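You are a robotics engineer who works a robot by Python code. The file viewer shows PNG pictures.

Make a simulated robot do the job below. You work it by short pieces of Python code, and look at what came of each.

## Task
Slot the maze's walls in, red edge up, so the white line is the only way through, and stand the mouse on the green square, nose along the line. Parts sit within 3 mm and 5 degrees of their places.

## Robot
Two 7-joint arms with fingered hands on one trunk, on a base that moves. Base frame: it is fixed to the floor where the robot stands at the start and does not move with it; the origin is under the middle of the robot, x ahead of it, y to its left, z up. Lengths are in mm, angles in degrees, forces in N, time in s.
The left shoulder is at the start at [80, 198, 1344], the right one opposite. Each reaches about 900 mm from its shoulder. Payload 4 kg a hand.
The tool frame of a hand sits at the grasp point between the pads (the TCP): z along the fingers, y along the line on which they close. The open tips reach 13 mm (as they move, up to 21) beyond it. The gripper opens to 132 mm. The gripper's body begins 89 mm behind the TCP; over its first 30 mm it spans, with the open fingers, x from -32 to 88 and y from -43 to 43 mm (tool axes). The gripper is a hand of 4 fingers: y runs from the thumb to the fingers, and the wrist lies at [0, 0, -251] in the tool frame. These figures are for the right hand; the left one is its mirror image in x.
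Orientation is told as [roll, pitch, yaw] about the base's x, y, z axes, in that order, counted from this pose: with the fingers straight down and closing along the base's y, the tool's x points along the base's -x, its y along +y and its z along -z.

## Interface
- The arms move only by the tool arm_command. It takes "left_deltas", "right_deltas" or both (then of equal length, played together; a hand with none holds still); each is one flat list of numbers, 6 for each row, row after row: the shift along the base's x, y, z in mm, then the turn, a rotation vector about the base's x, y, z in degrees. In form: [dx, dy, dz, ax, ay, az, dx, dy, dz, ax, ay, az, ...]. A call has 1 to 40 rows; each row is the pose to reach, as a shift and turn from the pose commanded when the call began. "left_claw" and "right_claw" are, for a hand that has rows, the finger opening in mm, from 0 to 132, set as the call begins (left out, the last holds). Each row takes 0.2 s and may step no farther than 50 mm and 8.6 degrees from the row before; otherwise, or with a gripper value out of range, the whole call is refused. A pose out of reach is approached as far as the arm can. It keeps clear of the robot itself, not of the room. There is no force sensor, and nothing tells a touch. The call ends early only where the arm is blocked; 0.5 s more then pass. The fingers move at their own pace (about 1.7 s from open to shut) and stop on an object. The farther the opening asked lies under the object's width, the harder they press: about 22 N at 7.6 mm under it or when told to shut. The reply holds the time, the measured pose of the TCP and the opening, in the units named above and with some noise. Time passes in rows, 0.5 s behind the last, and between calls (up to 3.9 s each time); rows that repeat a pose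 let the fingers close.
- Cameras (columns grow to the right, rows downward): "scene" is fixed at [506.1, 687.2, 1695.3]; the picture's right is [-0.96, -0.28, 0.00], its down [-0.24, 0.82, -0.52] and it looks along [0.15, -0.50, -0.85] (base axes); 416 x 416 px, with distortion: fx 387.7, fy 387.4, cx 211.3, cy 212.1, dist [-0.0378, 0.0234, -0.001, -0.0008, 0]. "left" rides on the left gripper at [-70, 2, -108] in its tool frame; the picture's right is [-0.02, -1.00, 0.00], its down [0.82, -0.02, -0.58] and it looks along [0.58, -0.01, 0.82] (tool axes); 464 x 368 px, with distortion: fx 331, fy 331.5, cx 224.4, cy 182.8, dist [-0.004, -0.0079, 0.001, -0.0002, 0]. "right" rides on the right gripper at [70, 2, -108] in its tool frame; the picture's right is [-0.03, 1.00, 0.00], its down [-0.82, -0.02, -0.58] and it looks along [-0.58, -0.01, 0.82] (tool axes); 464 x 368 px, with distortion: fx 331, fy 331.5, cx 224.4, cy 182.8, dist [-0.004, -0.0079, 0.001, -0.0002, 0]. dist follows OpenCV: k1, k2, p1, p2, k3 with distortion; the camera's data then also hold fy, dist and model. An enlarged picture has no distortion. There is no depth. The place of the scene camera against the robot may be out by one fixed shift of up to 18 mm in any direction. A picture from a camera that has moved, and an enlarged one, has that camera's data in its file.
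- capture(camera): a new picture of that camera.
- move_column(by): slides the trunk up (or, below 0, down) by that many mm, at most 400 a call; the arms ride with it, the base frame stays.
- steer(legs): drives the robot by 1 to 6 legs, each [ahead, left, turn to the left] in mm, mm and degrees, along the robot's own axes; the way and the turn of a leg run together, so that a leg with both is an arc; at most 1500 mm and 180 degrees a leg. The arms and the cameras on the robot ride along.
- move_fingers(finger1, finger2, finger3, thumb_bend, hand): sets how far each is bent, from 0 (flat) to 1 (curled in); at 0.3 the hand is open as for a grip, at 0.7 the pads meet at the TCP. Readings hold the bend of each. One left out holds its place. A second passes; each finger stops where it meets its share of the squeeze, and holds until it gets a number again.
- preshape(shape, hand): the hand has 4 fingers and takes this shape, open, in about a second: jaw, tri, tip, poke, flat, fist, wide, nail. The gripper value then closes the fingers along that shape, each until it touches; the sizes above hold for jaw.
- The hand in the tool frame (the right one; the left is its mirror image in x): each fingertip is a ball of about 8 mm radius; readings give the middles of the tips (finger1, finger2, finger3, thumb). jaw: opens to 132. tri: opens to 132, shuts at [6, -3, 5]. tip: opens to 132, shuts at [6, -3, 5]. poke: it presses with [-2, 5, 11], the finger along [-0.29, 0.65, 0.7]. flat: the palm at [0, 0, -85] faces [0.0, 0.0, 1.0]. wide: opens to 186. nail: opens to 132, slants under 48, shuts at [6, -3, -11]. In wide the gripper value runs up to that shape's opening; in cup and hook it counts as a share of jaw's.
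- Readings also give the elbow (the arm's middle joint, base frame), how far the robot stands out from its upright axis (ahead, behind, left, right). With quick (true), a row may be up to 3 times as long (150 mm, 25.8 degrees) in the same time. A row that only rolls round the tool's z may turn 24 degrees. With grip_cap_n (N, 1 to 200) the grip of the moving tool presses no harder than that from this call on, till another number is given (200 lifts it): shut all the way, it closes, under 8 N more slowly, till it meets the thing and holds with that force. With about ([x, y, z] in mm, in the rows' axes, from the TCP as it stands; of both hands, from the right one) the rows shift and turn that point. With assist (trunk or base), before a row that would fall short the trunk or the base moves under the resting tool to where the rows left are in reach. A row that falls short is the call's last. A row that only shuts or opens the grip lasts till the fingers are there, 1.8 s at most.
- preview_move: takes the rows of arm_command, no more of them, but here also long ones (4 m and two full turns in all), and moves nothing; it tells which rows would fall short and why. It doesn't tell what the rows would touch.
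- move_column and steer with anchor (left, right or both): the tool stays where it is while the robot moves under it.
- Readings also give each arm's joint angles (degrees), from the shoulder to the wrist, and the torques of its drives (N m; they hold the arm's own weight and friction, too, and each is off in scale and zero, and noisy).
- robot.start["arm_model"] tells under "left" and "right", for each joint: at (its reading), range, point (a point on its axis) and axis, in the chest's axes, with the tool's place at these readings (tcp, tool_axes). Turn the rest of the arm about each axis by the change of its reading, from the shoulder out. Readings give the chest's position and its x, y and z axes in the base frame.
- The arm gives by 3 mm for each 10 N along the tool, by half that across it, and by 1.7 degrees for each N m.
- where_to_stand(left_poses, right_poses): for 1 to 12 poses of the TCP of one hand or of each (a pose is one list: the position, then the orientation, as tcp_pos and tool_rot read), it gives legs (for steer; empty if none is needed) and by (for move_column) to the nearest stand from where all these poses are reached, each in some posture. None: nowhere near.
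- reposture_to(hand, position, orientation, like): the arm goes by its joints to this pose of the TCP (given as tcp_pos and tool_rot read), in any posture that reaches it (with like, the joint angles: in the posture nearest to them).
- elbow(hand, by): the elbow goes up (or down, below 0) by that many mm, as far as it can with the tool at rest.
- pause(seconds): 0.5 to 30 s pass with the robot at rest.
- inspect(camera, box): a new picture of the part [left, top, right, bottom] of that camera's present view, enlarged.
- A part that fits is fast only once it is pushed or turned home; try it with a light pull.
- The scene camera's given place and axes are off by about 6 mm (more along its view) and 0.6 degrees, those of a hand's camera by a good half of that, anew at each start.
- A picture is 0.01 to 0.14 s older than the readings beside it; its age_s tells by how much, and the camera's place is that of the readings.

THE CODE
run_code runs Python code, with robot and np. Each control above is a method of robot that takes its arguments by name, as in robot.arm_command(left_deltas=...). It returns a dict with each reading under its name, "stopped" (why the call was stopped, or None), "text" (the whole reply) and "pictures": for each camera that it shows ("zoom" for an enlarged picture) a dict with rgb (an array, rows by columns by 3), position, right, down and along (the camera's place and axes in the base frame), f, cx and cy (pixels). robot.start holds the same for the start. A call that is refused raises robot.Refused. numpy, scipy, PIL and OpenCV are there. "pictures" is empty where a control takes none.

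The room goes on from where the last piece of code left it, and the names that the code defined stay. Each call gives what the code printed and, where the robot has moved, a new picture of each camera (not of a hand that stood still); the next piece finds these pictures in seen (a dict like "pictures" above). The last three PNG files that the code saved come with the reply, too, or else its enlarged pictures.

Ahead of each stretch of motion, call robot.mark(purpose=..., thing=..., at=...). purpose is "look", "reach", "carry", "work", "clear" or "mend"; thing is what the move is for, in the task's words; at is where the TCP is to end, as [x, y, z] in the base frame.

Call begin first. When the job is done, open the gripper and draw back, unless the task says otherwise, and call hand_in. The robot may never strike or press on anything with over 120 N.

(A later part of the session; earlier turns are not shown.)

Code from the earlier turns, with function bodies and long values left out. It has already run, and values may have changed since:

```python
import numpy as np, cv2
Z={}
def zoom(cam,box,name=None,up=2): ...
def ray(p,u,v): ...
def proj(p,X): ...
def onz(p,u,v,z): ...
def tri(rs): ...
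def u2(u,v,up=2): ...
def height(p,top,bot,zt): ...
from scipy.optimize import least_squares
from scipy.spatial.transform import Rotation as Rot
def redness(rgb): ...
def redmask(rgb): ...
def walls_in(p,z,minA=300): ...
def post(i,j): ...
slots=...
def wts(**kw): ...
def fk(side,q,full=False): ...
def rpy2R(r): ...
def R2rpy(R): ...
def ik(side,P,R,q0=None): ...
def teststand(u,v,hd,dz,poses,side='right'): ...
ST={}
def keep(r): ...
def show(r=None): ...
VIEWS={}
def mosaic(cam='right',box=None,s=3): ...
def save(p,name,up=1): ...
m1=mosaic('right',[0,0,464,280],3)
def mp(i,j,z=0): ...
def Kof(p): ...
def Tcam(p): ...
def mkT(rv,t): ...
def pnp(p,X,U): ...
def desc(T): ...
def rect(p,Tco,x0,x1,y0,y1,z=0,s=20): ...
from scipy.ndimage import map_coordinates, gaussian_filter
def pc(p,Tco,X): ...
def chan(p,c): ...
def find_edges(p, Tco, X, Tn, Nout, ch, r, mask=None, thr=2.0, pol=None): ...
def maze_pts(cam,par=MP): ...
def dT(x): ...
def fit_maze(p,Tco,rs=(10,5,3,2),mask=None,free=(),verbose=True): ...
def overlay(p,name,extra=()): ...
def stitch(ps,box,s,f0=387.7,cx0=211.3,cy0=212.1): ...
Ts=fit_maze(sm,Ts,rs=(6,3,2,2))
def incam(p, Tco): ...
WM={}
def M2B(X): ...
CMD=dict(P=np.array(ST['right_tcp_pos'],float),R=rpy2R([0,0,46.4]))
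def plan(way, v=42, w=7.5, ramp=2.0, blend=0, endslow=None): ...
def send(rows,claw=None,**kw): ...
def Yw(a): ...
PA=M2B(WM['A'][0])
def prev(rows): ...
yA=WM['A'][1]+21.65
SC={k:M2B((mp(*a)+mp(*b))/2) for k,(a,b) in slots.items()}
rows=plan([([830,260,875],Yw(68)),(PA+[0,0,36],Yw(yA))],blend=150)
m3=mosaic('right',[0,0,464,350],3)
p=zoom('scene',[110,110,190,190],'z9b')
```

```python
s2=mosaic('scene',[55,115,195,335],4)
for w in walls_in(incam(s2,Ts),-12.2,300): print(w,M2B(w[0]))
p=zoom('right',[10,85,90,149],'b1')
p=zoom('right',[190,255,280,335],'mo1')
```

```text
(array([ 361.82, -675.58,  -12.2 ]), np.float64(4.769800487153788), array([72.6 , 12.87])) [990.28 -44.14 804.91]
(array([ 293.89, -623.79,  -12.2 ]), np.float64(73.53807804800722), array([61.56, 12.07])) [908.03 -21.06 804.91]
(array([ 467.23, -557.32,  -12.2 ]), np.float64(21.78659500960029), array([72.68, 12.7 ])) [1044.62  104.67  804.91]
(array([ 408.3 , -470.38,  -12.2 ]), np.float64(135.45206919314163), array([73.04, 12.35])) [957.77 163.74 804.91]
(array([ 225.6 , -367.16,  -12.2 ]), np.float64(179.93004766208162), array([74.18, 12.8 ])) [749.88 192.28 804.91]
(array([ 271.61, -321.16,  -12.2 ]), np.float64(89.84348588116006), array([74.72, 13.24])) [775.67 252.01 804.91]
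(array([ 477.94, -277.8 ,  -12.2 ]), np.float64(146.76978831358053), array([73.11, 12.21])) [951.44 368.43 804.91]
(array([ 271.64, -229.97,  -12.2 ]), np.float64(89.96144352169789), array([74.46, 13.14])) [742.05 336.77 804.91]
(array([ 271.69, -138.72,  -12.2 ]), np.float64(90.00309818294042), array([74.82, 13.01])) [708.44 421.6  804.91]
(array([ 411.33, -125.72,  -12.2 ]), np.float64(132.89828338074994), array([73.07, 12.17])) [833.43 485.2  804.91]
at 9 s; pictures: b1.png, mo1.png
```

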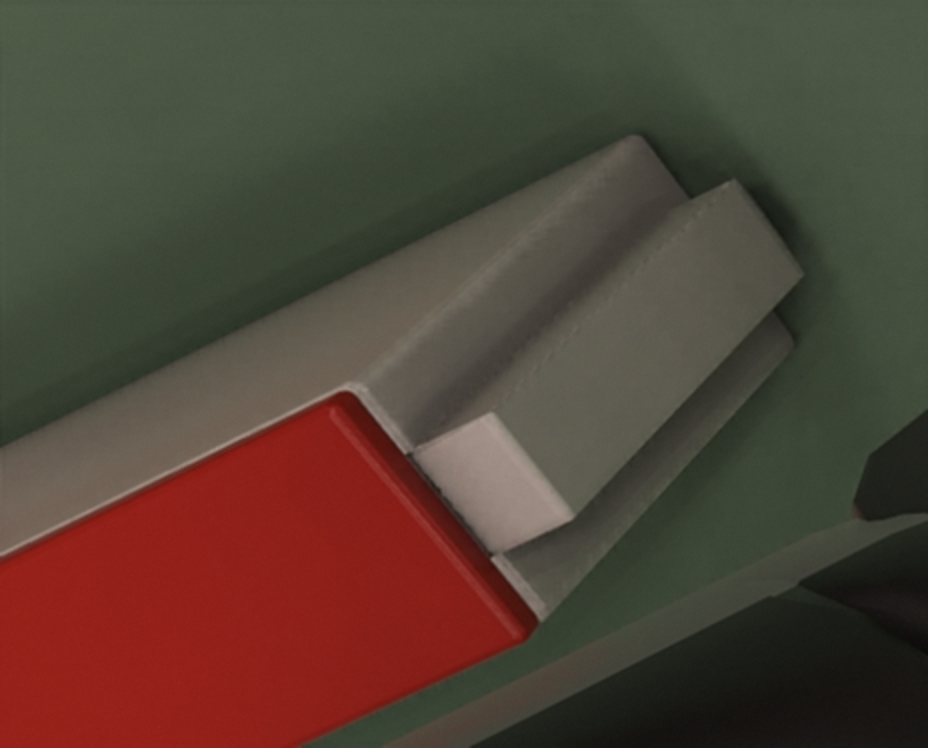

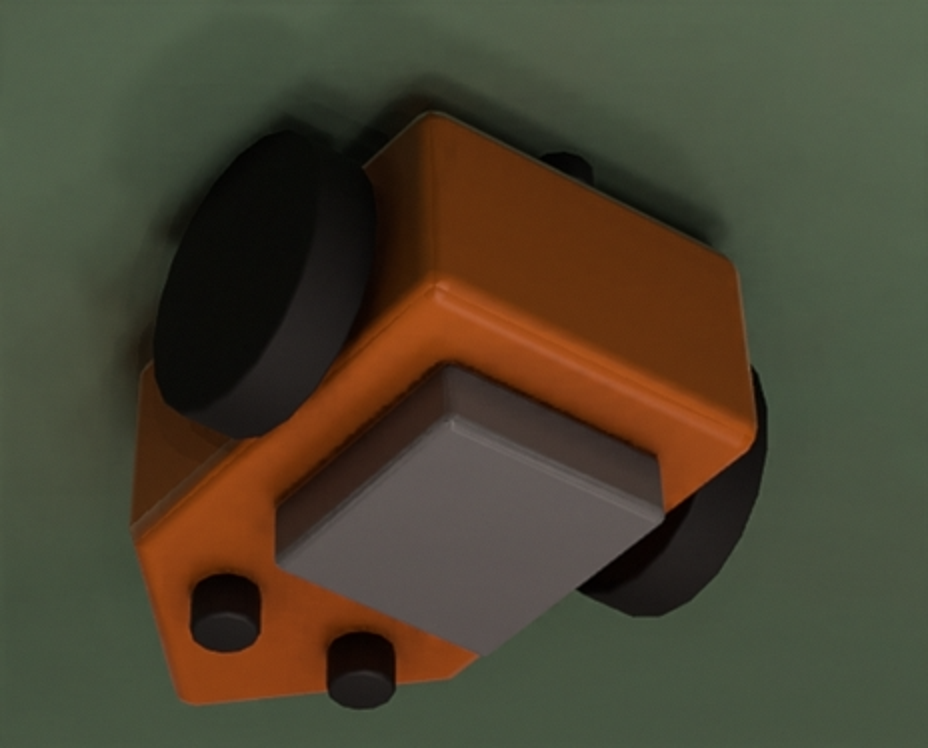

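```python
p=Z['b1']
def wp(x):
    c,yaw,tl,tw,zc,H,zt,zb=x[:3],x[3],*x[4:]
    pts=np.array([[36.5,-6,-zc],[36.5,6,-zc],[36.5,-6,-H],[36.5,6,-H],[tl,-tw,-zt],[tl,tw,-zt],[36.5,-tw,-zt],[36.5,tw,-zt],[tl,-tw,-zb],[tl,tw,-zb],[36.3,-5.8,0],[36.3,5.8,0]])
    pts[:,1]*=-1
    return pts@Rot.from_euler('z',yaw,degrees=True).as_matrix().T+c
U=np.array([u2(*a) for a in[(352,383),(548,615),(636,133),(795,345),(493,413),(574,517),(413,453),(497,554),(734,180),(803,274),(335,405),(524,640)]])
for sgn in(1,):
    def f(x):
        X=wp(x)
        return np.r_[(proj(p,X)-U).ravel(),3*(x[2]-805),3*(x[3]-206.4)]
    s=least_squares(f,[990,-44,805,206.4,40.5,2.5,1.5,32,1.5,32]);print(s.x,np.abs(s.fun).max())
# fingertip balls in m3
tips=np.array(ST['right_fingertips'])
Tt=np.eye(4);Tt[:3,:3]=rpy2R(ST['right_tool_rot']);Tt[:3,3]=ST['right_tcp_pos']
HE0=np.linalg.inv(Tt)@Tcam(m3);print(HE0)
print(pc(m3,np.linalg.inv(HE0),tips))
ims=[]
for c in pc(m3,np.linalg.inv(HE0),tips):
    x,y=c.round().astype(int);im=cv2.resize(m3['rgb'][y-90:y+90,x-90:x+90],None,fx=2,fy=2,interpolation=cv2.INTER_CUBIC)
    ims.append(np.clip(im*2.0,0,255).astype(np.uint8))
save(np.hstack(ims),'a')
```

```text
[990.56 -42.75 804.81 206.27  40.75   2.56   1.86  31.02   1.87  28.42] 2.6398894339047843
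[[  -0.03   -0.82   -0.58   69.45]
 [   1.     -0.02   -0.02    1.37]
 [   0.     -0.58    0.82 -108.36]
 [   0.      0.      0.      1.  ]]
[[894.8  348.61]
 [872.46 588.88]
 [485.68 597.38]
 [447.88 366.96]]
at 9 s; pictures: a.png
```

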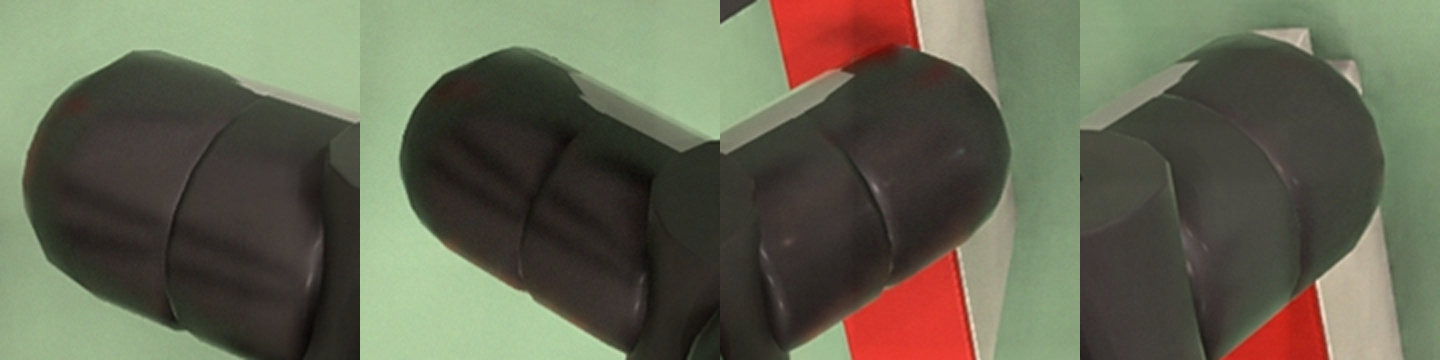

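```python
def Ttool(pos,rot):
    T=np.eye(4);T[:3,:3]=rpy2R(rot);T[:3,3]=pos;return T
for k,v in VIEWS.items():
    H=np.linalg.inv(Ttool(v['pos'],v['rot']))@Tcam(v['pic']);print(k,desc(H))
def logT(T): return np.r_[T[:3,3],np.degrees(Rot.from_matrix(T[:3,:3]).as_rotvec())]
Hs=[np.linalg.inv(Ttool(v['pos'],v['rot']))@Tcam(v['pic']) for v in VIEWS.values()]
HEn=np.eye(4);HEn[:3,3]=np.mean([h[:3,3] for h in Hs],0);HEn[:3,:3]=Rot.from_matrix([h[:3,:3] for h in Hs]).mean().as_matrix()
# finger ball outlines in m3 (circle fit on tip side)
def ballpts(p,HE,c,r=8.0):
    u=pc(p,np.linalg.inv(HE),c[None])[0];d=np.linalg.norm(c-HE[:3,3]);rp=p['f']*r/d
    a0=np.radians(205 if c[1]>0 else -25);out=[]
    for a in a0+np.radians(np.arange(-70,71,10)):
        n=np.array([np.cos(a),np.sin(a)]);s=np.arange(rp-28,rp+28,.5);Q=u+n*s[:,None]
        pr=map_coordinates(chan(p,'g'),[Q[:,1],Q[:,0]],order=1);g=pr[4:]-pr[:-4];out.append(u+n*s[2+g.argmax()])
    return np.array(out)
def ballfit(p,U):
    D=np.c_[(U[:,0]-p['cx'])/p['f'],(U[:,1]-p['cy'])/p['f'],np.ones(len(U))];return D/np.linalg.norm(D,axis=1)[:,None]
BALL=[(c,ballfit(m3,ballpts(m3,HEn,c))) for c in tips]
Xb=wp(s.x)   # wall B end, measured with the given camera of m3
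Bm=mkT([0,0,np.radians(WM['B'][1]+180)],WM['B'][0])
Xb_m=wp(np.r_[WM['B'][0],WM['B'][1]+180,s.x[4:]])
PTS=[(VIEWS['m3'],Z['b1'],Xb_m,U)]
def calib(x0=None,verbose=True):
    def un(x): return HEn@dT(x[:6]),mkT([0,0,np.radians(x[9])],x[6:9])
    def f(x):
        HE,T=un(x);r=[x[:3]/3,x[3:6]/.4]
        for k,v in VIEWS.items():
            if 'Tcm' not in v: continue
            Tt=Ttool(v['pos'],v['rot']);Tv=T@np.linalg.inv(v['Tcm'])@np.linalg.inv(HE)
            e=logT(np.linalg.inv(Tt)@Tv);r.append(e[:3]/.7);r.append(e[3:]/.15)
        for v,p,X,Uo in PTS:
            Tco=np.linalg.inv(Ttool(v['pos'],v['rot'])@HE)@T
            r.append(((pc(p,Tco,X)-Uo)/p['f']*160/.8/np.sqrt(len(X))).ravel())
        for c,D in BALL:
            cc=(np.linalg.inv(HE)@np.r_[c,1])[:3]
            r.append((np.linalg.norm(np.cross(D,cc),axis=1)-x[10])/.5/np.sqrt(len(D)/2))
        r.append([(x[10]-8)/.5])
        return np.concatenate(r)
    s=least_squares(f,np.r_[np.zeros(6),404.7,450.3,817.1,21.65,8],loss='soft_l1')
    if verbose: print('calib',s.x,'rms',np.sqrt(np.mean(s.fun**2)).round(2))
    return un(s.x)
HE,TM=calib()
def cur(p,pos=None,rot=None):
    T=Ttool(ST['right_tcp_pos'] if pos is None else pos,ST['right_tool_rot'] if rot is None else rot)@HE
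    return {**p,'position':T[:3,3],'right':T[:3,0],'down':T[:3,1],'along':T[:3,2]}
q=cur(m3);zt=TM[2,3]-12.2
print(zt,[onz(q,u,v,zt) for u,v in[(470,714),(527,714),(476,421),(424,480)]])
```

```text
r0 [  70.11    0.4  -109.22  -35.16   -0.08   91.42]
m1 [  69.44    1.43 -106.86  -35.24    0.11   91.6 ]
m2 [  70.62    0.54 -107.88  -35.35    0.09   91.57]
m3 [  69.45    1.37 -108.36  -35.2    -0.04   91.49]
calib [  1.5    2.51  -4.1    0.3   -0.02  -0.13 402.77 449.46 821.82  21.76   8.01] rms 0.3
809.6159021855735 [array([909.51,   8.72, 809.62]), array([898.13,   8.25, 809.62]), array([903.62, -57.04, 809.62]), array([913.19, -45.51, 809.62])]
at 9 s; pictures: none, as the robot has not moved
```

```python
tips_open=np.array([[18,74,5],[-18,74,5],[-18,-74,5],[18,-74,5.]])
def ballpts2(p,HE,c,angs,r=8.0,w=14):
    cc=(np.linalg.inv(HE)@np.r_[c,1])[:3];d=np.linalg.norm(cc);a=cc/d;e1=np.cross([0,1,0],a);e1/=np.linalg.norm(e1);e2=np.cross(a,e1)
    u=pc(p,np.eye(4),cc[None])[0];out=[]
    for t in np.radians(angs):
        q=pc(p,np.eye(4),(cc+r*(np.cos(t)*e1+np.sin(t)*e2))[None])[0];n=(q-u)/np.linalg.norm(q-u)
        s=np.arange(-w,w,.5);Q=q+n*s[:,None];pr=map_coordinates(chan(p,'g'),[Q[:,1],Q[:,0]],order=1);g=pr[4:]-pr[:-4]
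        if g.max()>5: out.append(q+n*s[2+g.argmax()])
    return np.array(out)
ex_=[pc(m1,np.linalg.inv(HE),c[None]+8*np.stack([np.cos(np.linspace(0,6.3,30))*HE[i,0]+np.sin(np.linspace(0,6.3,30))*HE[i,1] for i in range(3)],1)) for c in tips_open]
for c in tips_open:
    for H_ in (HEn,HE):
        Ub=ballpts2(m1,HE,c,np.arange(150,280,10) if c[1]>0 else np.arange(-100,30,10))
        cc=(np.linalg.inv(H_)@np.r_[c,1])[:3];print(c,(np.linalg.norm(np.cross(ballfit(m1,Ub),cc),axis=1)).round(1))
WP=dict(L=36.5,t=6.0,tl=40.7,tw=2.55,zc=1.8,H=32.,zb=28.5)
def wall_wire():
    L,t,tl,tw,zc,H,zb=[WP[k] for k in('L','t','tl','tw','zc','H','zb')]
    E=[[[L,t,0],[L,-t,0],[-L,-t,0],[-L,t,0],[L,t,0]],[[L,t,-H],[L,-t,-H],[-L,-t,-H],[-L,t,-H],[L,t,-H]]]
    for sx in(1,-1):
        E.append([[sx*L,tw,-zc],[sx*tl,tw,-zc],[sx*tl,-tw,-zc],[sx*L,-tw,-zc]])
        E.append([[sx*tl,tw,-zc],[sx*tl,tw,-zb],[sx*tl,-tw,-zb],[sx*tl,-tw,-zc]])
        for sy in(1,-1):E.append([[sx*L,sy*t,0],[sx*L,sy*t,-H]])
    return [np.array(e,float) for e in E]
d=np.array([909.51,8.72])+np.array([898.13,8.25]);yA=94.8
PA=np.r_[d/2-36.5*np.array([np.cos(np.radians(yA)),np.sin(np.radians(yA))]),zt]
TA=mkT([0,0,np.radians(yA)],PA);Tca=np.linalg.inv(Tcam(q))@TA;print(PA)
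m3.pop('_dbg',None);overlay(m3,'a',[pc(m3,Tca,e) for e in wall_wire()])
```

```text
[18. 74.  5.] [11.4 12.  12.4 12.4 12.7 12.7 11.9 12.1 11.7 11.3 10.3  9.7  9.4]
[18. 74.  5.] [9.  9.3 9.4 9.3 9.4 9.4 8.7 9.  8.7 8.6 7.9 7.7 7.8]
[-18.  74.   5.] [11.8 12.1 12.3 12.4 12.5 12.6 12.4 12.  11.5 11.1 10.4  9.9  9.4]
[-18.  74.   5.] [9.8 9.7 9.5 9.4 9.3 9.2 9.  8.7 8.3 8.1 7.7 7.5 7.4]
[-18. -74.   5.] [ 9.7  9.7  9.8 10.1 10.2 10.2 10.2 10.2 10.   9.7  9.4  9.2  8.8]
[-18. -74.   5.] [7.9 7.8 7.9 8.1 8.4 8.5 8.6 8.8 8.9 8.9 8.9 9.  9. ]
[ 18. -74.   5.] [ 9.2  9.3  9.5  9.8  9.9 10.1 10.1 10.1 10.2  9.8  9.5  9.2  8.9]
[ 18. -74.   5.] [8.3 8.2 8.3 8.5 8.6 8.8 8.8 8.9 9.1 8.8 8.7 8.6 8.6]
[906.87 -27.89 809.62]
at 9 s; pictures: a.png
```

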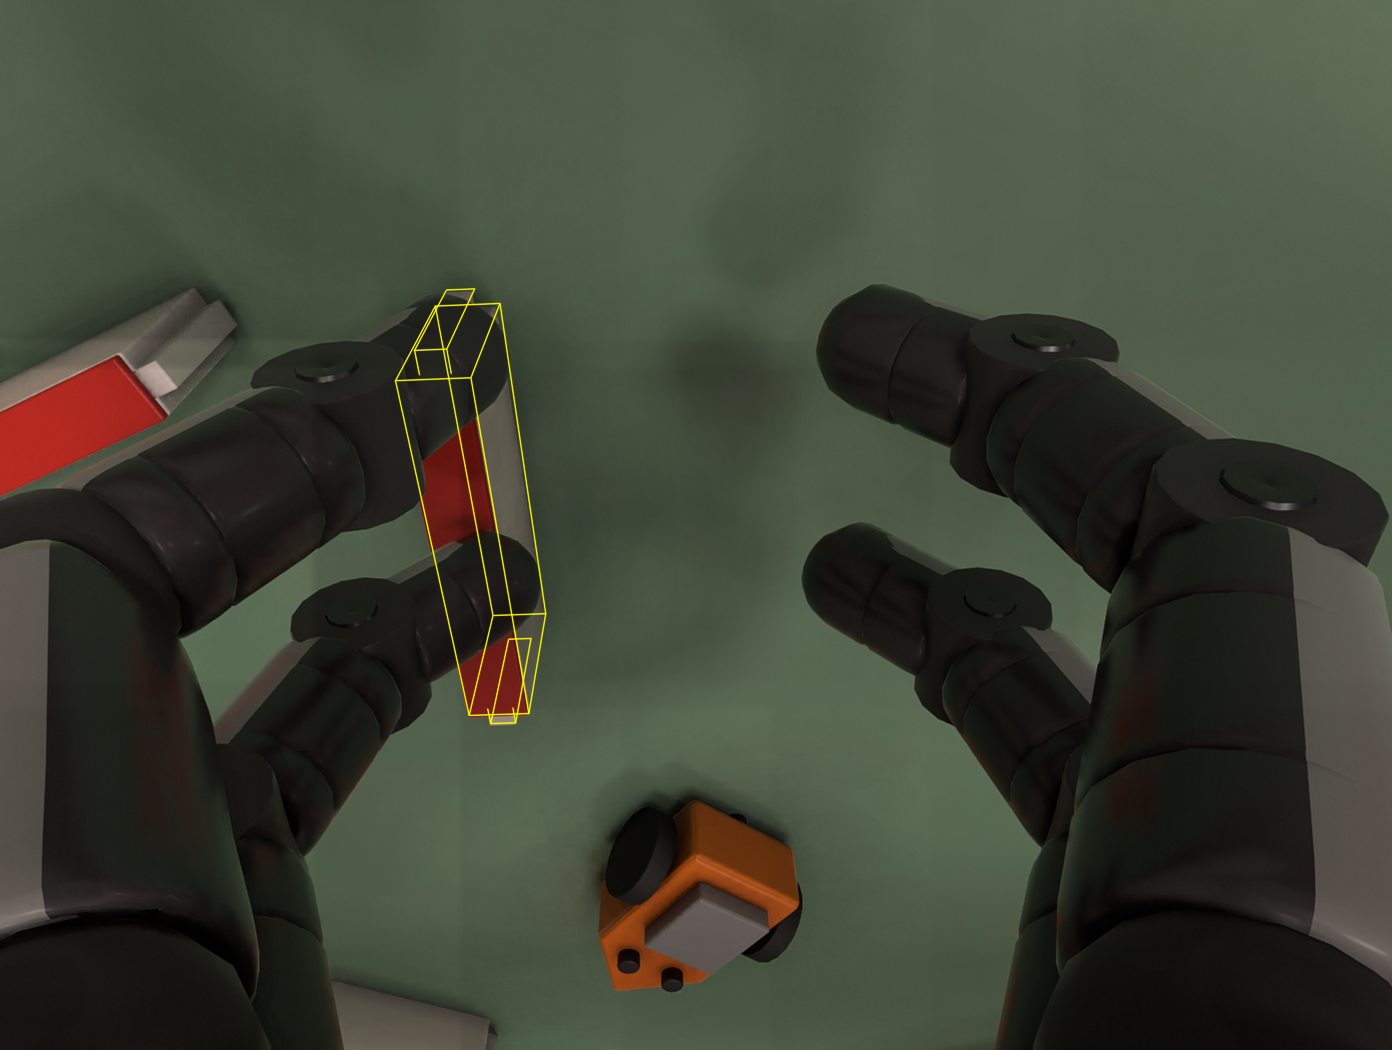

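```python
CMD['P']=np.array([872.1,-62.6,840.9])   # commanded pose re-anchored on the readings
G=PA+[0,0,-6]
rows=plan([(PA+[0,0,26],Yw(yA)),(G,Yw(yA))],v=22,blend=12,endslow=3);print(rows)
robot.mark(purpose='reach',thing='first maze wall',at=G.round(1).tolist())
send(rows,claw=30)
m4=mosaic('right',[150,0,305,330],3);save(m4,'m4')
```

```text
[[  5.02   5.01  -0.76   0.     0.     0.11]
 [ 17.21  17.18  -2.61   0.     0.     0.37]
 [ 31.27  31.22  -6.27   0.     0.     0.67]
 [ 34.77  34.71 -22.34   0.     0.     0.75]
 [ 34.77  34.71 -33.21   0.     0.     0.75]
 [ 34.77  34.71 -37.28   0.     0.     0.75]]
t 10.4 pos [906.8, -27.1, 801.6] rot [0.0, 0.2, 94.7] gap 30.9 q [57.5, -10.8, 76.0, 38.5, 132.7, 130.3, -63.2] stop None
   cmd [906.87 -27.89 803.62] [ 0.   0.  94.8] rows 6
at 10 s; pictures: scene, right, m4.png
```

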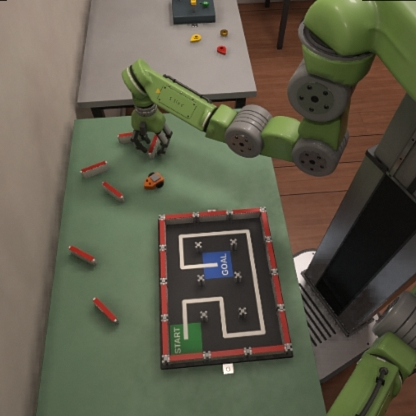

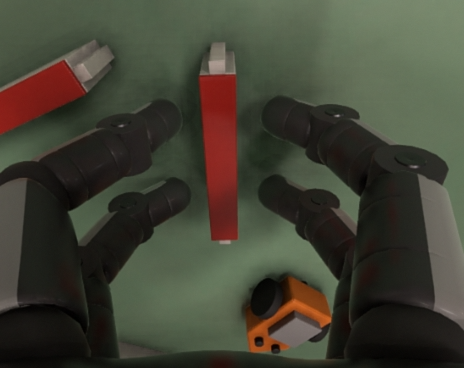

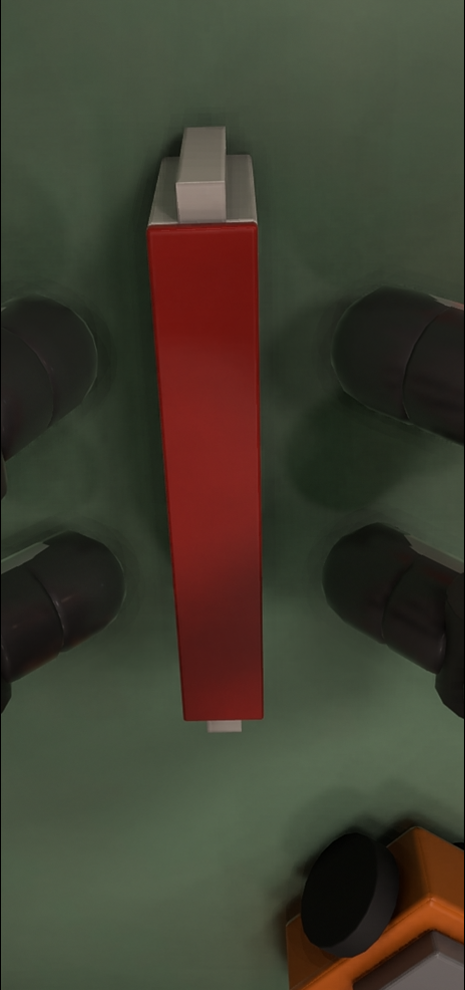

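```python
def wall_pts(par):
    L,t,tl,tw,zc,H,zb=[par[k] for k in('L','t','tl','tw','zc','H','zb')];tr=par.get('tr',5.9);Lr=par.get('Lr',36.4)
    X=[];Tn=[];N=[];ch=[];pol=[];tag=[]
    def add(a,b,n,c,pl,k,name):
        a=np.array(a,float);b=np.array(b,float)
        for s in np.linspace(0,1,k):X.append(a+(b-a)*s);Tn.append((b-a)/np.linalg.norm(b-a));N.append(n);ch.append(c);pol.append(pl);tag.append(name)
    for sy in(1,-1):
        add([34,sy*tr,-.4],[-34,sy*tr,-.4],[0,sy,0],'r',1,35,'side')
        add([L,sy*t,-5],[L,sy*t,-29],[0,sy,0],'l',0,9,'bodyv')
        add([tl,sy*tw,-20],[tl,sy*tw,-27],[0,sy,0],'l',0,6,'tonv')
        add([L+.8,sy*tw,-zc],[tl-.8,sy*tw,-zc],[0,sy,0],'l',0,5,'tont')
        add([L,sy*3.3,-H],[L,sy*5.2,-H],[0,0,-1],'l',0,4,'bodyb')
        add([-tl+.6,sy*tw,-zc],[-tl+1.6,sy*tw,-zc],[0,sy,0],'l',0,3,'ftons')
    add([-Lr,-5,-.15],[-Lr,5,-.15],[-1,0,0],'r',1,12,'far')
    add([Lr,-5,-zc],[Lr,5,-zc],[0,0,-1],'r',1,12,'near')
    add([tl,-2,-zc],[tl,2,-zc],[1,0,0],'l',0,6,'tone')
    add([tl,-2,-zb],[tl,2,-zb],[0,0,-1],'l',0,8,'tonb')
    add([-tl,-2,-zc],[-tl,2,-zc],[-1,0,0],'l',0,6,'ftone')
    return np.array(X),np.array(Tn),np.array(N,float),ch,pol,np.array(tag)
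def fit_wall(p,Tco,rs=(12,6,3,2),free=(),verbose=True,prior=None):
    par=dict(WP)
    for r in rs:
        X,Tn,N,ch,pol,tag=wall_pts(par)
        U,n,ok=find_edges(p,Tco,X,Tn,N,ch,r,thr=1.5,pol=pol)
        if r>6: ok&=np.isin(tag,['side','far','near'])
        def f(x):
            Xx=X if not free else wall_pts({**par,**{k:par[k]+v for k,v in zip(free,x[6:])}})[0]
            e=((pc(p,Tco@dT(x),Xx[ok])-U[ok])*n[ok]).sum(1)
            return np.r_[e,x[:6]*(np.array([.05,.05,1,1,1,.05]) if r>6 else .03)]
        s=least_squares(f,np.zeros(6+len(free)),loss='cauchy',f_scale=max(.5,r/4) if r<=6 else r)
        Tco=Tco@dT(s.x)
        for k,v in zip(free,s.x[6:]):par[k]+=v
    e=s.fun[:-6]
    if verbose: print('wall fit n',ok.sum(),'med',np.median(np.abs(e)).round(2),{str(t):(int((tag[ok]==t).sum()),float(np.median(e[tag[ok]==t]).round(1))) for t in np.unique(tag[ok])},{k:round(par[k],2) for k in free})
    p['_dbg']=p.get('_dbg',[])+[(U[ok],e)]
    return Tco
WP.update(tr=5.9,Lr=36.4)
FL=np.diag([1.,-1,-1,1])
def Tnow(): return Ttool(ST['right_tcp_pos'],ST['right_tool_rot'])
Tw0=np.linalg.inv(HE)@mkT([0,0,0],[0,-1,-7])@FL
Tw=fit_wall(m4,Tw0,free=('tr','tw','tl','zb','H','t'));print('in tool',desc(HE@Tw@FL),'base',desc(Tnow()@HE@Tw))
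m4.pop('_dbg');Tw=fit_wall(m4,Tw0);print('in tool',desc(HE@Tw@FL),'base',desc(Tnow()@HE@Tw))
overlay(m4,'a')
robot.mark(purpose='reach',thing='first maze wall',at=G.round(1).tolist())
send([[0]*6],claw=0)
m5=mosaic('right',[150,0,305,270],3)
Tw=fit_wall(m5,Tw0);print('in tool',desc(HE@Tw@FL),'base',desc(Tnow()@HE@Tw));overlay(m5,'b');print(ST['right_fingertips'])
```

```text
wall fit n 163 med 0.13 {'bodyb': (8, -0.0), 'bodyv': (17, -0.0), 'far': (12, -0.1), 'ftone': (6, 0.9), 'ftons': (6, -0.1), 'near': (12, 0.0), 'side': (70, -0.0), 'tonb': (8, 0.0), 'tone': (6, -0.1), 'tont': (10, -0.2), 'tonv': (8, 0.2)} {'tr': np.float64(5.9), 'tw': np.float64(2.51), 'tl': np.float64(40.8), 'zb': np.float64(24.56), 'H': np.float64(28.17), 't': np.float64(5.74)}
in tool [ 1.78 -0.55 -7.91 -0.4   1.18 -0.38] base [907.49 -28.8  809.52  -0.4   -1.38 -84.92]
wall fit n 168 med 0.42 {'bodyb': (8, 0.9), 'bodyv': (18, 0.6), 'far': (12, 0.0), 'ftone': (6, 1.1), 'ftons': (6, 0.0), 'near': (12, -0.0), 'side': (70, -0.5), 'tonb': (8, -0.1), 'tone': (6, -1.9), 'tont': (10, -0.2), 'tonv': (12, -0.4)} {}
in tool [ 1.09 -0.55 -6.39 -0.11 -0.16 -0.39] base [907.44 -28.12 807.99  -0.11  -0.04 -84.91]
t 11.7 pos [906.8, -27.1, 801.5] rot [0.0, 0.2, 94.7] gap 5.6 q [57.5, -10.9, 76.1, 38.5, 132.7, 130.2, -63.2] stop None
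   cmd [906.87 -27.89 803.62] [ 0.   0.  94.8] rows 1
wall fit n 150 med 0.34 {'bodyb': (2, 0.4), 'bodyv': (17, 2.2), 'far': (12, -0.1), 'ftone': (6, 0.5), 'ftons': (6, 0.4), 'near': (12, 0.1), 'side': (70, -0.2), 'tone': (6, -0.9), 'tont': (10, 0.2), 'tonv': (9, 1.0)} {}
in tool [ 1.88 -0.75 -8.49 -0.76  0.97  0.89] base [907.7  -28.88 810.    -0.76  -1.17 -86.19]
[[17.7, 11.7, 4.8], [-17.9, 9.8, 5.1], [-17.0, -13.0, 4.7], [18.2, -10.9, 4.8]]
at 12 s; pictures: scene, right, a.png, b.png
```

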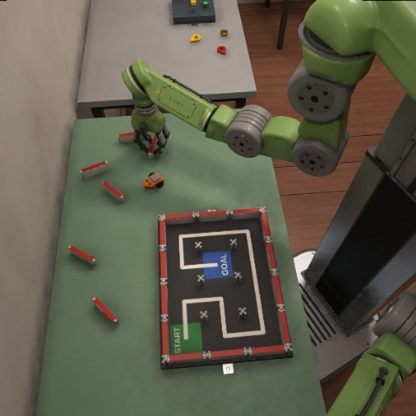

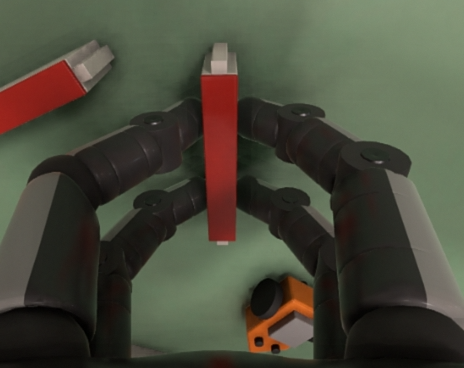

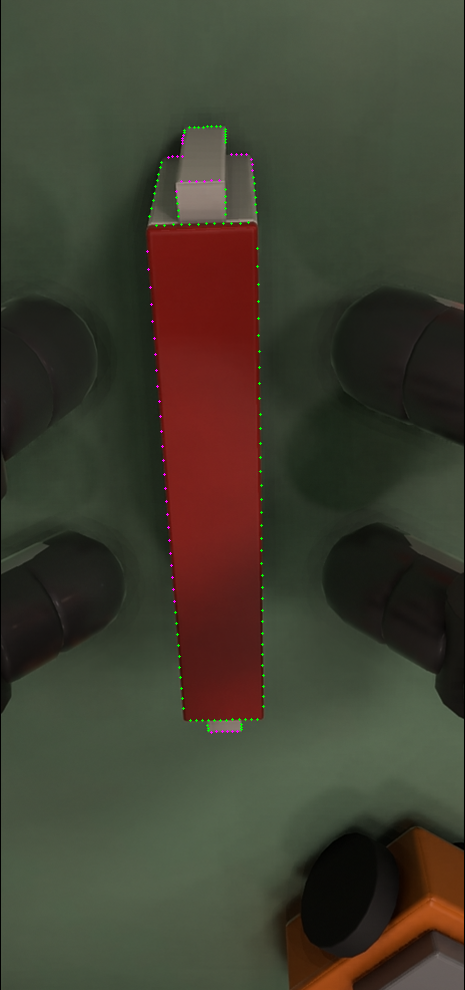

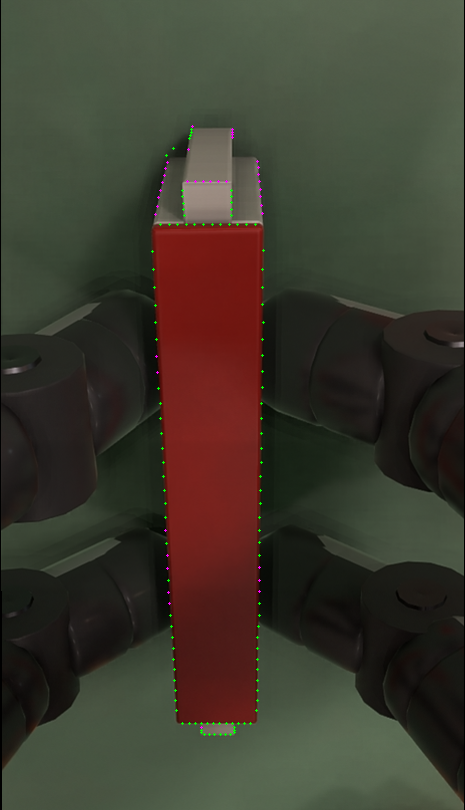

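```python
VIEWS['m4']=dict(pic=m4,pos=[906.8,-27.1,801.6],rot=[0,0.1,94.7])
Tcb=np.linalg.inv(Ttool(VIEWS['m4']['pos'],VIEWS['m4']['rot'])@HE)
par=dict(WP);x=np.r_[907.45,-28.2,808.5,-84.9,0];free=('tr','tw','tl','zb','H','t','zc')
def Tx(x): return Tcb@mkT([0,0,np.radians(x[3])],x[:3])@mkT([np.radians(x[4]),0,0],[0,0,0])
for r in(4,3,2,2):
    X,Tn,N,ch,pol,tag=wall_pts(par);U,n,ok=find_edges(m4,Tx(x),X,Tn,N,ch,r,thr=1.5,pol=pol)
    f=lambda y:np.r_[((pc(m4,Tx(y),wall_pts({**par,**dict(zip(free,y[5:]))})[0][ok])-U[ok])*n[ok]).sum(1),y[4]*2,(y[7]-40.7)*3]
    s_=least_squares(f,np.r_[x,[par[k] for k in free]],loss='cauchy',f_scale=.5);x=s_.x[:5];par.update(zip(free,s_.x[5:]))
e=s_.fun[:-2];print(x,{k:round(v,2) for k,v in par.items()},{str(t):(int((tag[ok]==t).sum()),float(np.median(e[tag[ok]==t]).round(1))) for t in np.unique(tag[ok])})
p=zoom('right',[180,30,260,94],'e1')
```

```text
[907.47 -27.97 807.87 -84.88  -0.2 ] {'L': 36.5, 't': np.float64(5.96), 'tl': np.float64(40.91), 'tw': np.float64(2.6), 'zc': np.float64(2.24), 'H': np.float64(31.96), 'zb': np.float64(28.09), 'tr': np.float64(6.0), 'Lr': 36.4} {'bodyb': (8, -0.0), 'bodyv': (18, -0.0), 'far': (12, -0.0), 'ftone': (6, -0.0), 'ftons': (6, 0.3), 'near': (12, -0.0), 'side': (70, 0.0), 'tonb': (8, 0.0), 'tone': (6, -0.0), 'tont': (10, -0.0), 'tonv': (12, -0.1)}
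at 12 s; pictures: e1.png
```

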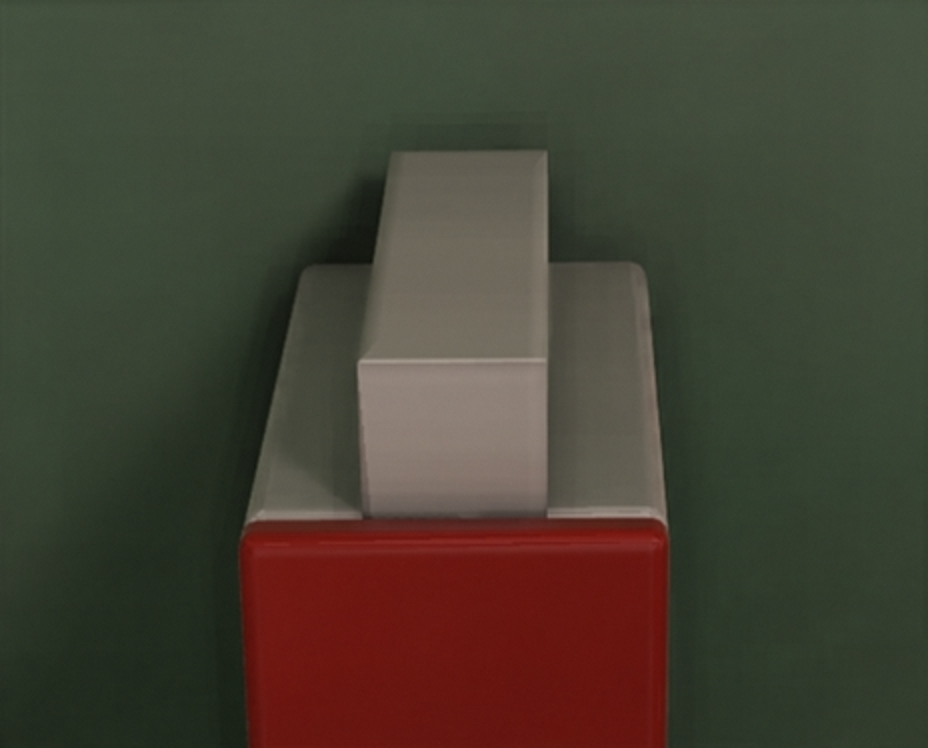

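```python
WP.update(t=5.97,tl=40.85,tw=2.6,zc=2.2,H=32.,zb=28.05,tr=6.0)
def fit_wall_ms(p,T0,verbose=True):
    dbg=p.get('_dbg',[]);T1_=fit_wall(p,T0,rs=(14,10,7),verbose=False);best=None
    cam=np.linalg.inv(T1_)[:3,3]
    for pit in(-1.5,0,1.5):
        for rol in(-2,0,2):
            p['_dbg']=[];T=fit_wall(p,T1_@dT(np.array([0,0,0,rol,pit,0.])),rs=(7,5,3,2),verbose=False)
            sc=np.exp(-(p['_dbg'][-1][1]/.7)**2).sum()
            if best is None or sc>best[0]:best=(sc,T)
    p['_dbg']=dbg;return fit_wall(p,best[1],rs=(2,),verbose=verbose)
m5['_dbg']=[];Tw=fit_wall_ms(m5,Tw0);TW=HE@Tw;print('in tool',desc(TW@FL),'base',desc(Tnow()@TW))
def slotT(k,psi,h):
    # wall pose in the maze frame, top h above the post tops; wall x points to the camera side
    a,b=slots[k];return mkT([0,0,np.radians(psi+180)],(mp(*a)+mp(*b))/2+[0,0,h])
def PR(T): return (T[:3,3].copy(),T[:3,:3].copy())
Th=TM@slotT('V22',90,32+5)@np.linalg.inv(TW);print(Th[:3,3],R2rpy(Th[:3,:3]))
P0=CMD['P'].copy()
rows=plan([(P0+[0,0,74],CMD['R']),([830,260,880],Yw(103)),(Th[:3,3]+[0,0,24],Th[:3,:3]),PR(Th)],blend=45,endslow=3.5);print(rows[:,:3]+P0)
ok=prev(rows)
```

```text
wall fit n 168 med 0.28 {'bodyb': (8, 0.7), 'bodyv': (18, 0.3), 'far': (12, 0.0), 'ftone': (6, -0.0), 'ftons': (6, 0.6), 'near': (12, 0.1), 'side': (70, -0.2), 'tonb': (8, -0.2), 'tone': (6, -0.3), 'tont': (10, 0.0), 'tonv': (12, 0.0)} {}
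in tool [ 1.03 -0.8  -6.8  -0.46 -0.38  0.86] base [907.68 -28.04 808.31  -0.46   0.18 -86.16]
[535.34 358.08 852.  ] [ -0.45   0.39 112.62]
[[906.87 -27.89 817.9 ]
 [906.13 -25.11 852.29]
 [898.44   3.7  876.88]
 [887.93  43.07 878.2 ]
 [877.4   82.5  878.53]
 [866.87 121.93 878.86]
 [856.34 161.37 879.18]
 [845.81 200.8  879.51]
 [832.32 239.16 879.77]
 [803.36 267.2  879.62]
 [765.22 281.56 879.12]
 [726.5  294.45 878.6 ]
 [687.78 307.34 878.07]
 [649.05 320.23 877.54]
 [610.33 333.12 877.02]
 [571.61 346.01 876.49]
 [543.06 355.51 874.53]
 [535.34 358.08 859.  ]
 [535.34 358.08 852.  ]]
every row is in reach
at 12 s; pictures: scene
```

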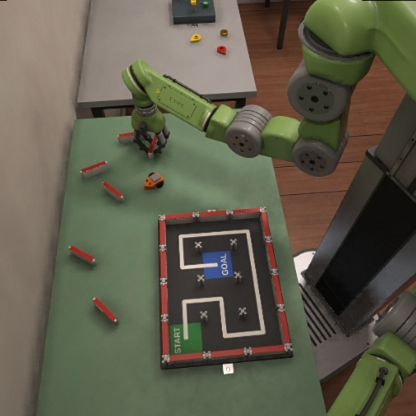

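```python
robot.mark(purpose='carry',thing='first maze wall',at=(Th[:3,3]-[0,0,37]).round(1).tolist())
send(rows)
def look(name,k,psi,box=[0,0,464,330],wall=True):
    global TW
    m=mosaic('right',box,3)
    Tcm=fit_maze(m,np.linalg.inv(Tnow()@HE)@TM,rs=(24,12,6,3,2))
    VIEWS[name]=dict(pic=m,pos=ST['right_tcp_pos'],rot=ST['right_tool_rot'],Tcm=Tcm)
    print('maze in base',desc(Tnow()@HE@Tcm@mkT([0,0,0],slotT(k,psi,0)[:3,3])),'expected',(TM@slotT(k,psi,0))[:3,3])
    if wall:
        Tw=fit_wall_ms(m,np.linalg.inv(HE)@TW);TW=HE@Tw;print('in tool',desc(TW@FL))
        E=np.linalg.inv(Tcm@slotT(k,psi,0))@Tw
        print('wall in slot',desc(E),'tongue feet',(E@np.array([[40.8,0,-32,1],[-40.8,0,-32,1]]).T).T[:,:3].ravel())
        VIEWS[name]['Tw']=Tw
    overlay(m,'a');return VIEWS[name]
V=look('h1','V22',90)
```

```text
t 16.1 pos [534.8, 360.0, 851.2] rot [-0.3, 0.5, 112.4] gap 6.3 q [-32.5, -45.3, 86.0, 76.0, 109.5, 159.2, -13.7] stop None
   cmd [535.34 358.08 852.  ] [ -0.45   0.39 112.62] rows 19
maze fit n 204 line 151 med|e| 0.09 {}
maze in base [535.25 357.54 821.38   0.21   0.1   21.81] expected [536.41 357.46 821.82]
wall fit n 168 med 0.3 {'bodyb': (8, 0.3), 'bodyv': (18, 0.2), 'far': (12, 0.3), 'ftone': (6, -0.0), 'ftons': (6, -0.2), 'near': (12, -0.0), 'side': (70, -0.2), 'tonb': (8, -0.6), 'tone': (6, 0.6), 'tont': (10, 0.3), 'tonv': (12, -0.1)} {}
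in tool [ 0.85 -0.68 -7.41  0.1  -0.26  1.07]
wall in slot [-1.81  1.08 37.24  0.52 -0.44 -0.48] tongue feet [ 39.24   1.02   5.55 -42.36   1.71   4.93]
at 16 s; pictures: scene, right, a.png
```

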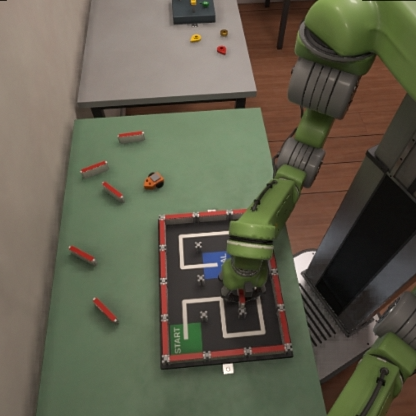

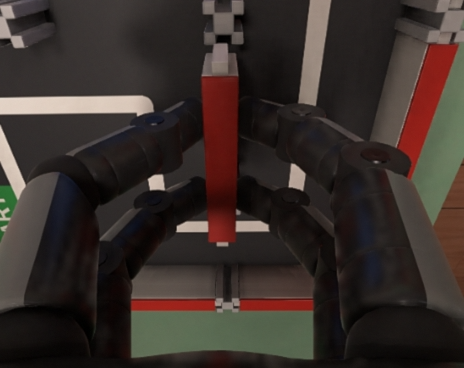

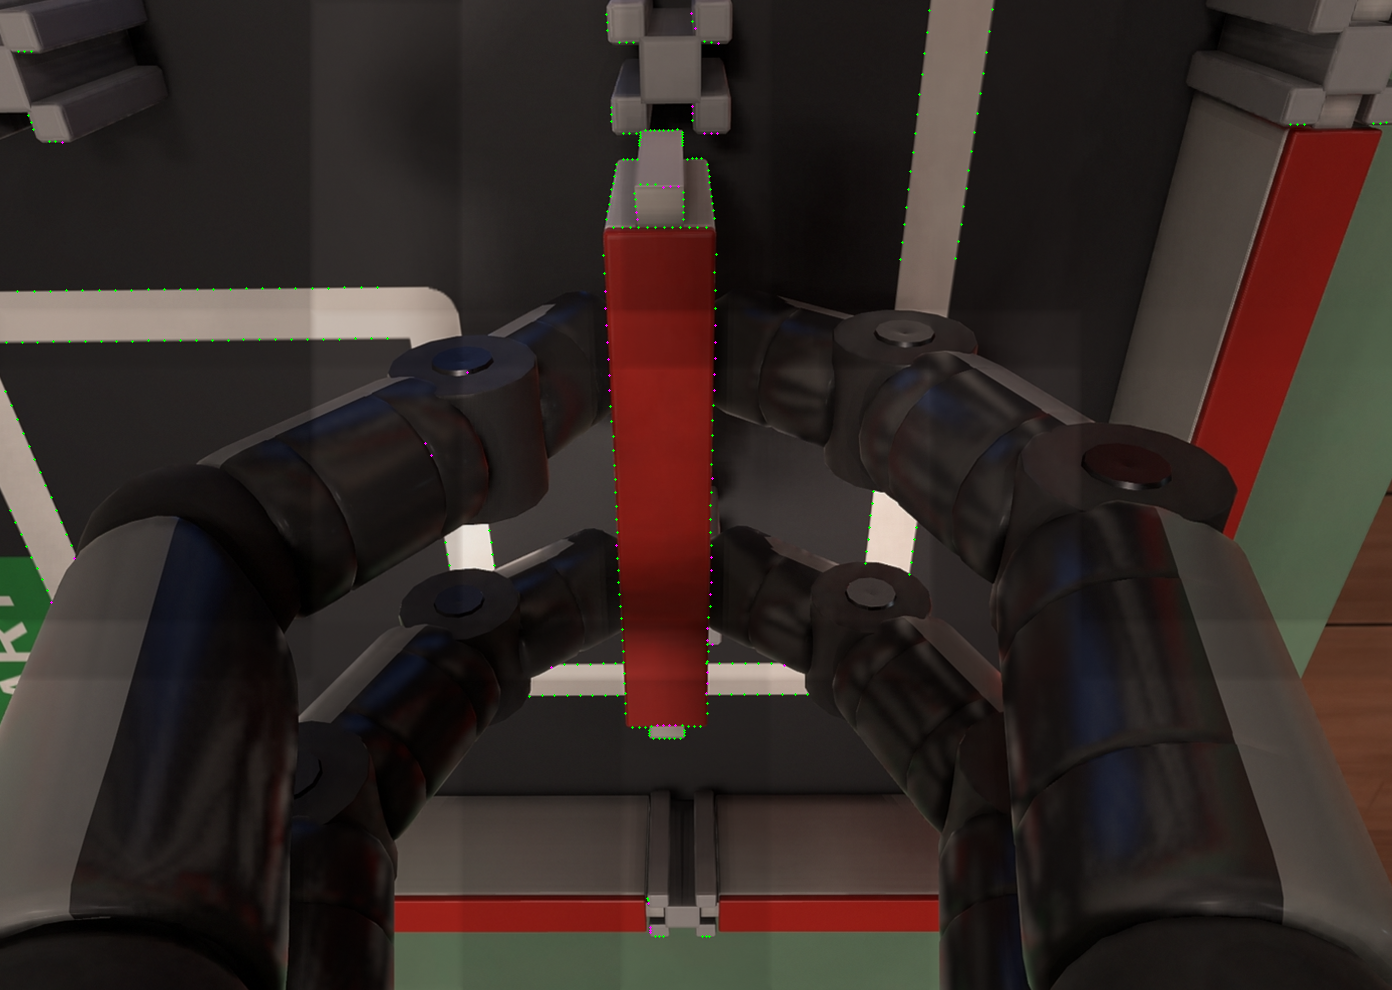

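```python
def Tcmd():
    T=np.eye(4);T[:3,:3]=CMD['R'];T[:3,3]=CMD['P'];return T
def target(V,k,psi,h,Tc=None):
    # commanded tool pose that brings the held wall to height h in the slot, from view V taken at commanded pose Tc
    Tc=V['cmd'] if Tc is None else Tc
    return Tc@HE@V['Tcm']@slotT(k,psi,h)@np.linalg.inv(HE@V['Tw'])
V['cmd']=Tcmd()
T=target(V,'V22',90,32.8);rows=plan([PR(T)],v=4,w=1);print(rows)
send(rows)
V=look('h1b','V22',90);V['cmd']=Tcmd()
```

```text
[[-0.1  -0.49 -1.07  0.05  0.15  0.12]
 [-0.33 -1.61 -3.52  0.17  0.51  0.38]
 [-0.41 -2.03 -4.43  0.22  0.64  0.48]]
t 17.5 pos [533.6, 358.2, 846.7] rot [0.2, 0.1, 113.1] gap 6.3 q [-32.1, -46.1, 85.2, 76.7, 113.0, 156.1, -11.8] stop None
   cmd [534.93 356.05 847.57] [  0.05  -0.06 113.11] rows 3
maze fit n 191 line 143 med|e| 0.1 {}
maze in base [534.9  358.22 820.48   0.22   0.07  21.63] expected [536.41 357.46 821.82]
wall fit n 168 med 0.28 {'bodyb': (8, 0.2), 'bodyv': (18, 0.2), 'far': (12, 0.3), 'ftone': (6, -0.1), 'ftons': (6, -0.2), 'near': (12, -0.1), 'side': (70, -0.1), 'tonb': (8, -0.8), 'tone': (6, 1.6), 'tont': (10, 0.3), 'tonv': (12, -0.1)} {}
in tool [ 0.83 -0.69 -7.38  0.1  -0.26  1.07]
wall in slot [ 0.21 -0.52 33.6  -0.03 -0.06  0.4 ] tongue feet [ 41.04  -0.26   1.64 -40.56  -0.82   1.55]
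at 18 s; pictures: scene, right, a.png
```

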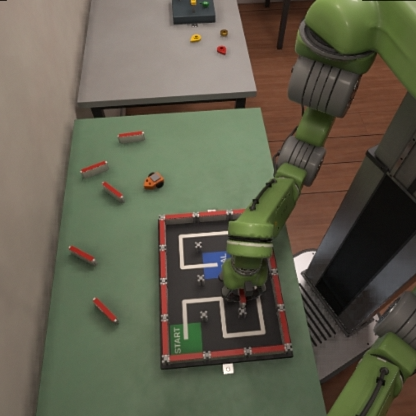

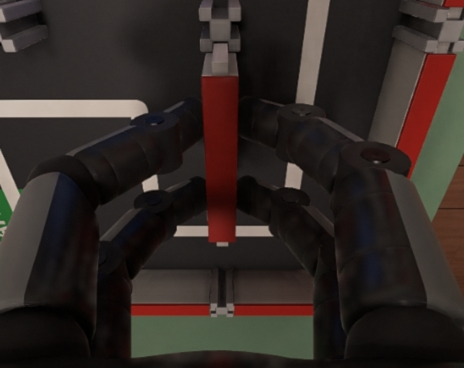

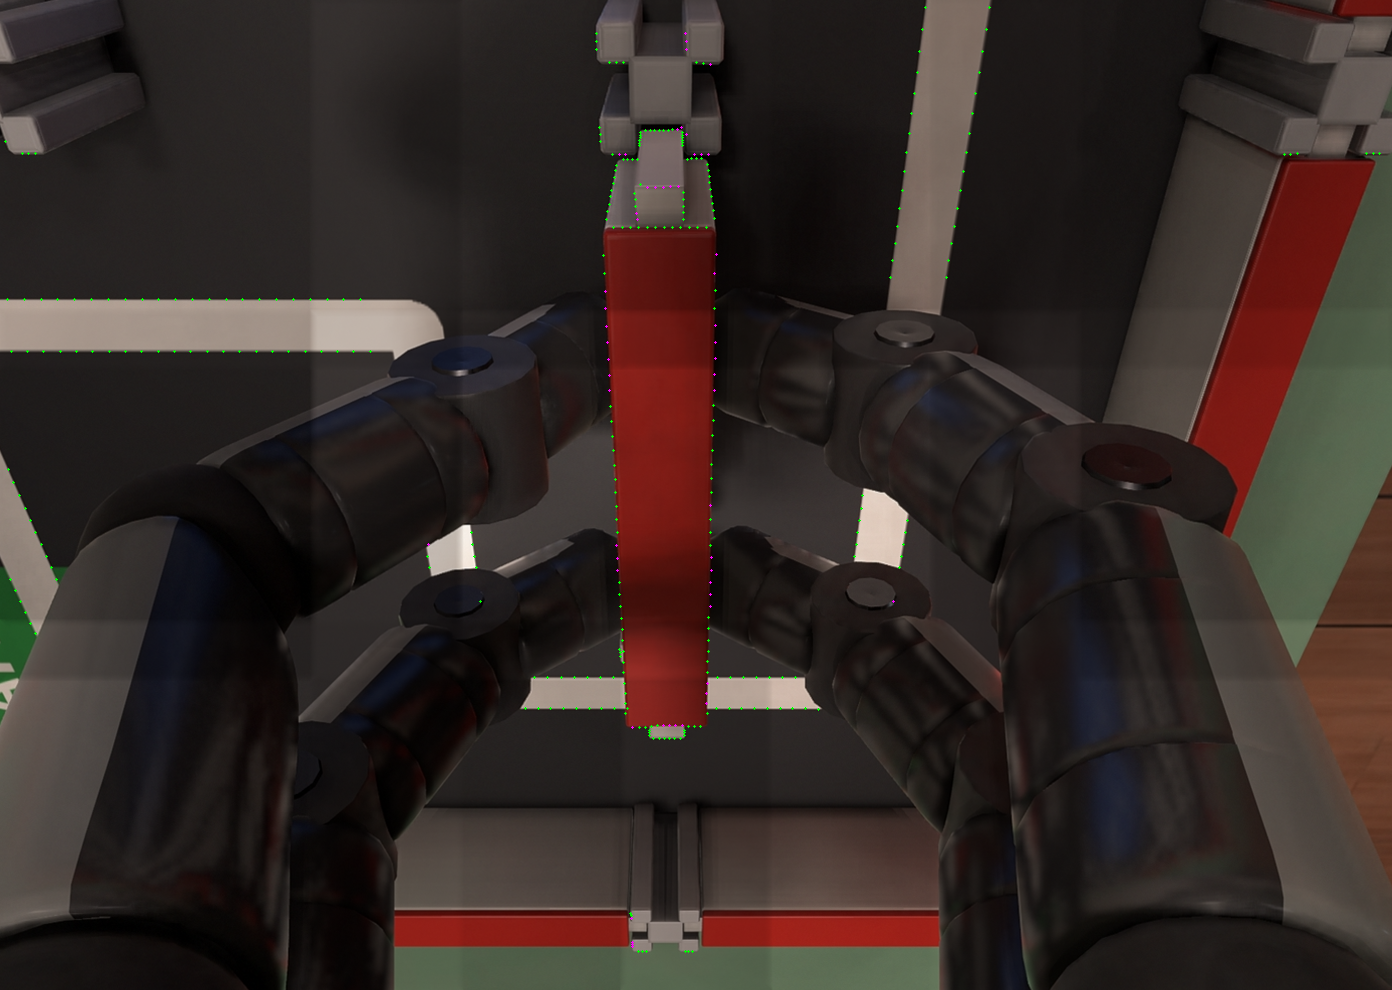

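```python
def blendT(Ta,Tb,g):
    T=np.eye(4);T[:3,3]=Ta[:3,3]+g*(Tb[:3,3]-Ta[:3,3]);T[:3,:3]=Rot.from_rotvec(g*Rot.from_matrix(Tb[:3,:3]@Ta[:3,:3].T).as_rotvec()).as_matrix()@Ta[:3,:3];return T
T=blendT(Tcmd(),target(V,'V22',90,33.6),.75)
rows=plan([(T[:3,3]-[0,0,1],T[:3,:3]),(T[:3,3]-[0,0,14],T[:3,:3])],v=4,w=.5);print(rows)
robot.mark(purpose='carry',thing='first maze wall',at=(T[:3,3]-[0,0,33.6]).round(1).tolist())
send(rows)
V=look('h1c','V22',90);V['cmd']=Tcmd()
```

```text
[[  0.16   0.16  -0.52   0.03  -0.    -0.15]
 [  0.31   0.3   -2.87   0.05  -0.    -0.3 ]
 [  0.31   0.3   -6.46   0.05  -0.    -0.3 ]
 [  0.31   0.3  -10.05   0.05  -0.    -0.3 ]
 [  0.31   0.3  -12.92   0.05  -0.    -0.3 ]
 [  0.31   0.3  -14.     0.05  -0.    -0.3 ]]
t 19.0 pos [534.9, 357.8, 834.2] rot [0.3, 0.1, 112.8] gap 7.1 q [-31.8, -44.9, 81.5, 77.6, 116.6, 152.1, -8.1] stop None
   cmd [535.24 356.35 833.57] [  0.03  -0.11 112.81] rows 6
maze fit n 172 line 137 med|e| 0.09 {}
maze in base [535.35 357.51 821.57   0.24   0.09  21.79] expected [536.41 357.46 821.82]
wall fit n 143 med 0.44 {'bodyb': (7, -0.5), 'bodyv': (8, 0.2), 'far': (12, 0.0), 'ftone': (6, -1.9), 'ftons': (6, -0.2), 'near': (12, -0.0), 'side': (70, 0.4), 'tone': (6, 1.4), 'tont': (10, 0.8), 'tonv': (6, -0.2)} {}
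in tool [ 1.44 -0.62 -9.07  1.36  1.43  1.04]
wall in slot [ 0.88  0.34 21.71  1.16 -1.78 -0.03] tongue feet [ 42.66   0.97  -9.01 -38.91   1.01 -11.54]
at 19 s; pictures: scene, right, a.png
```

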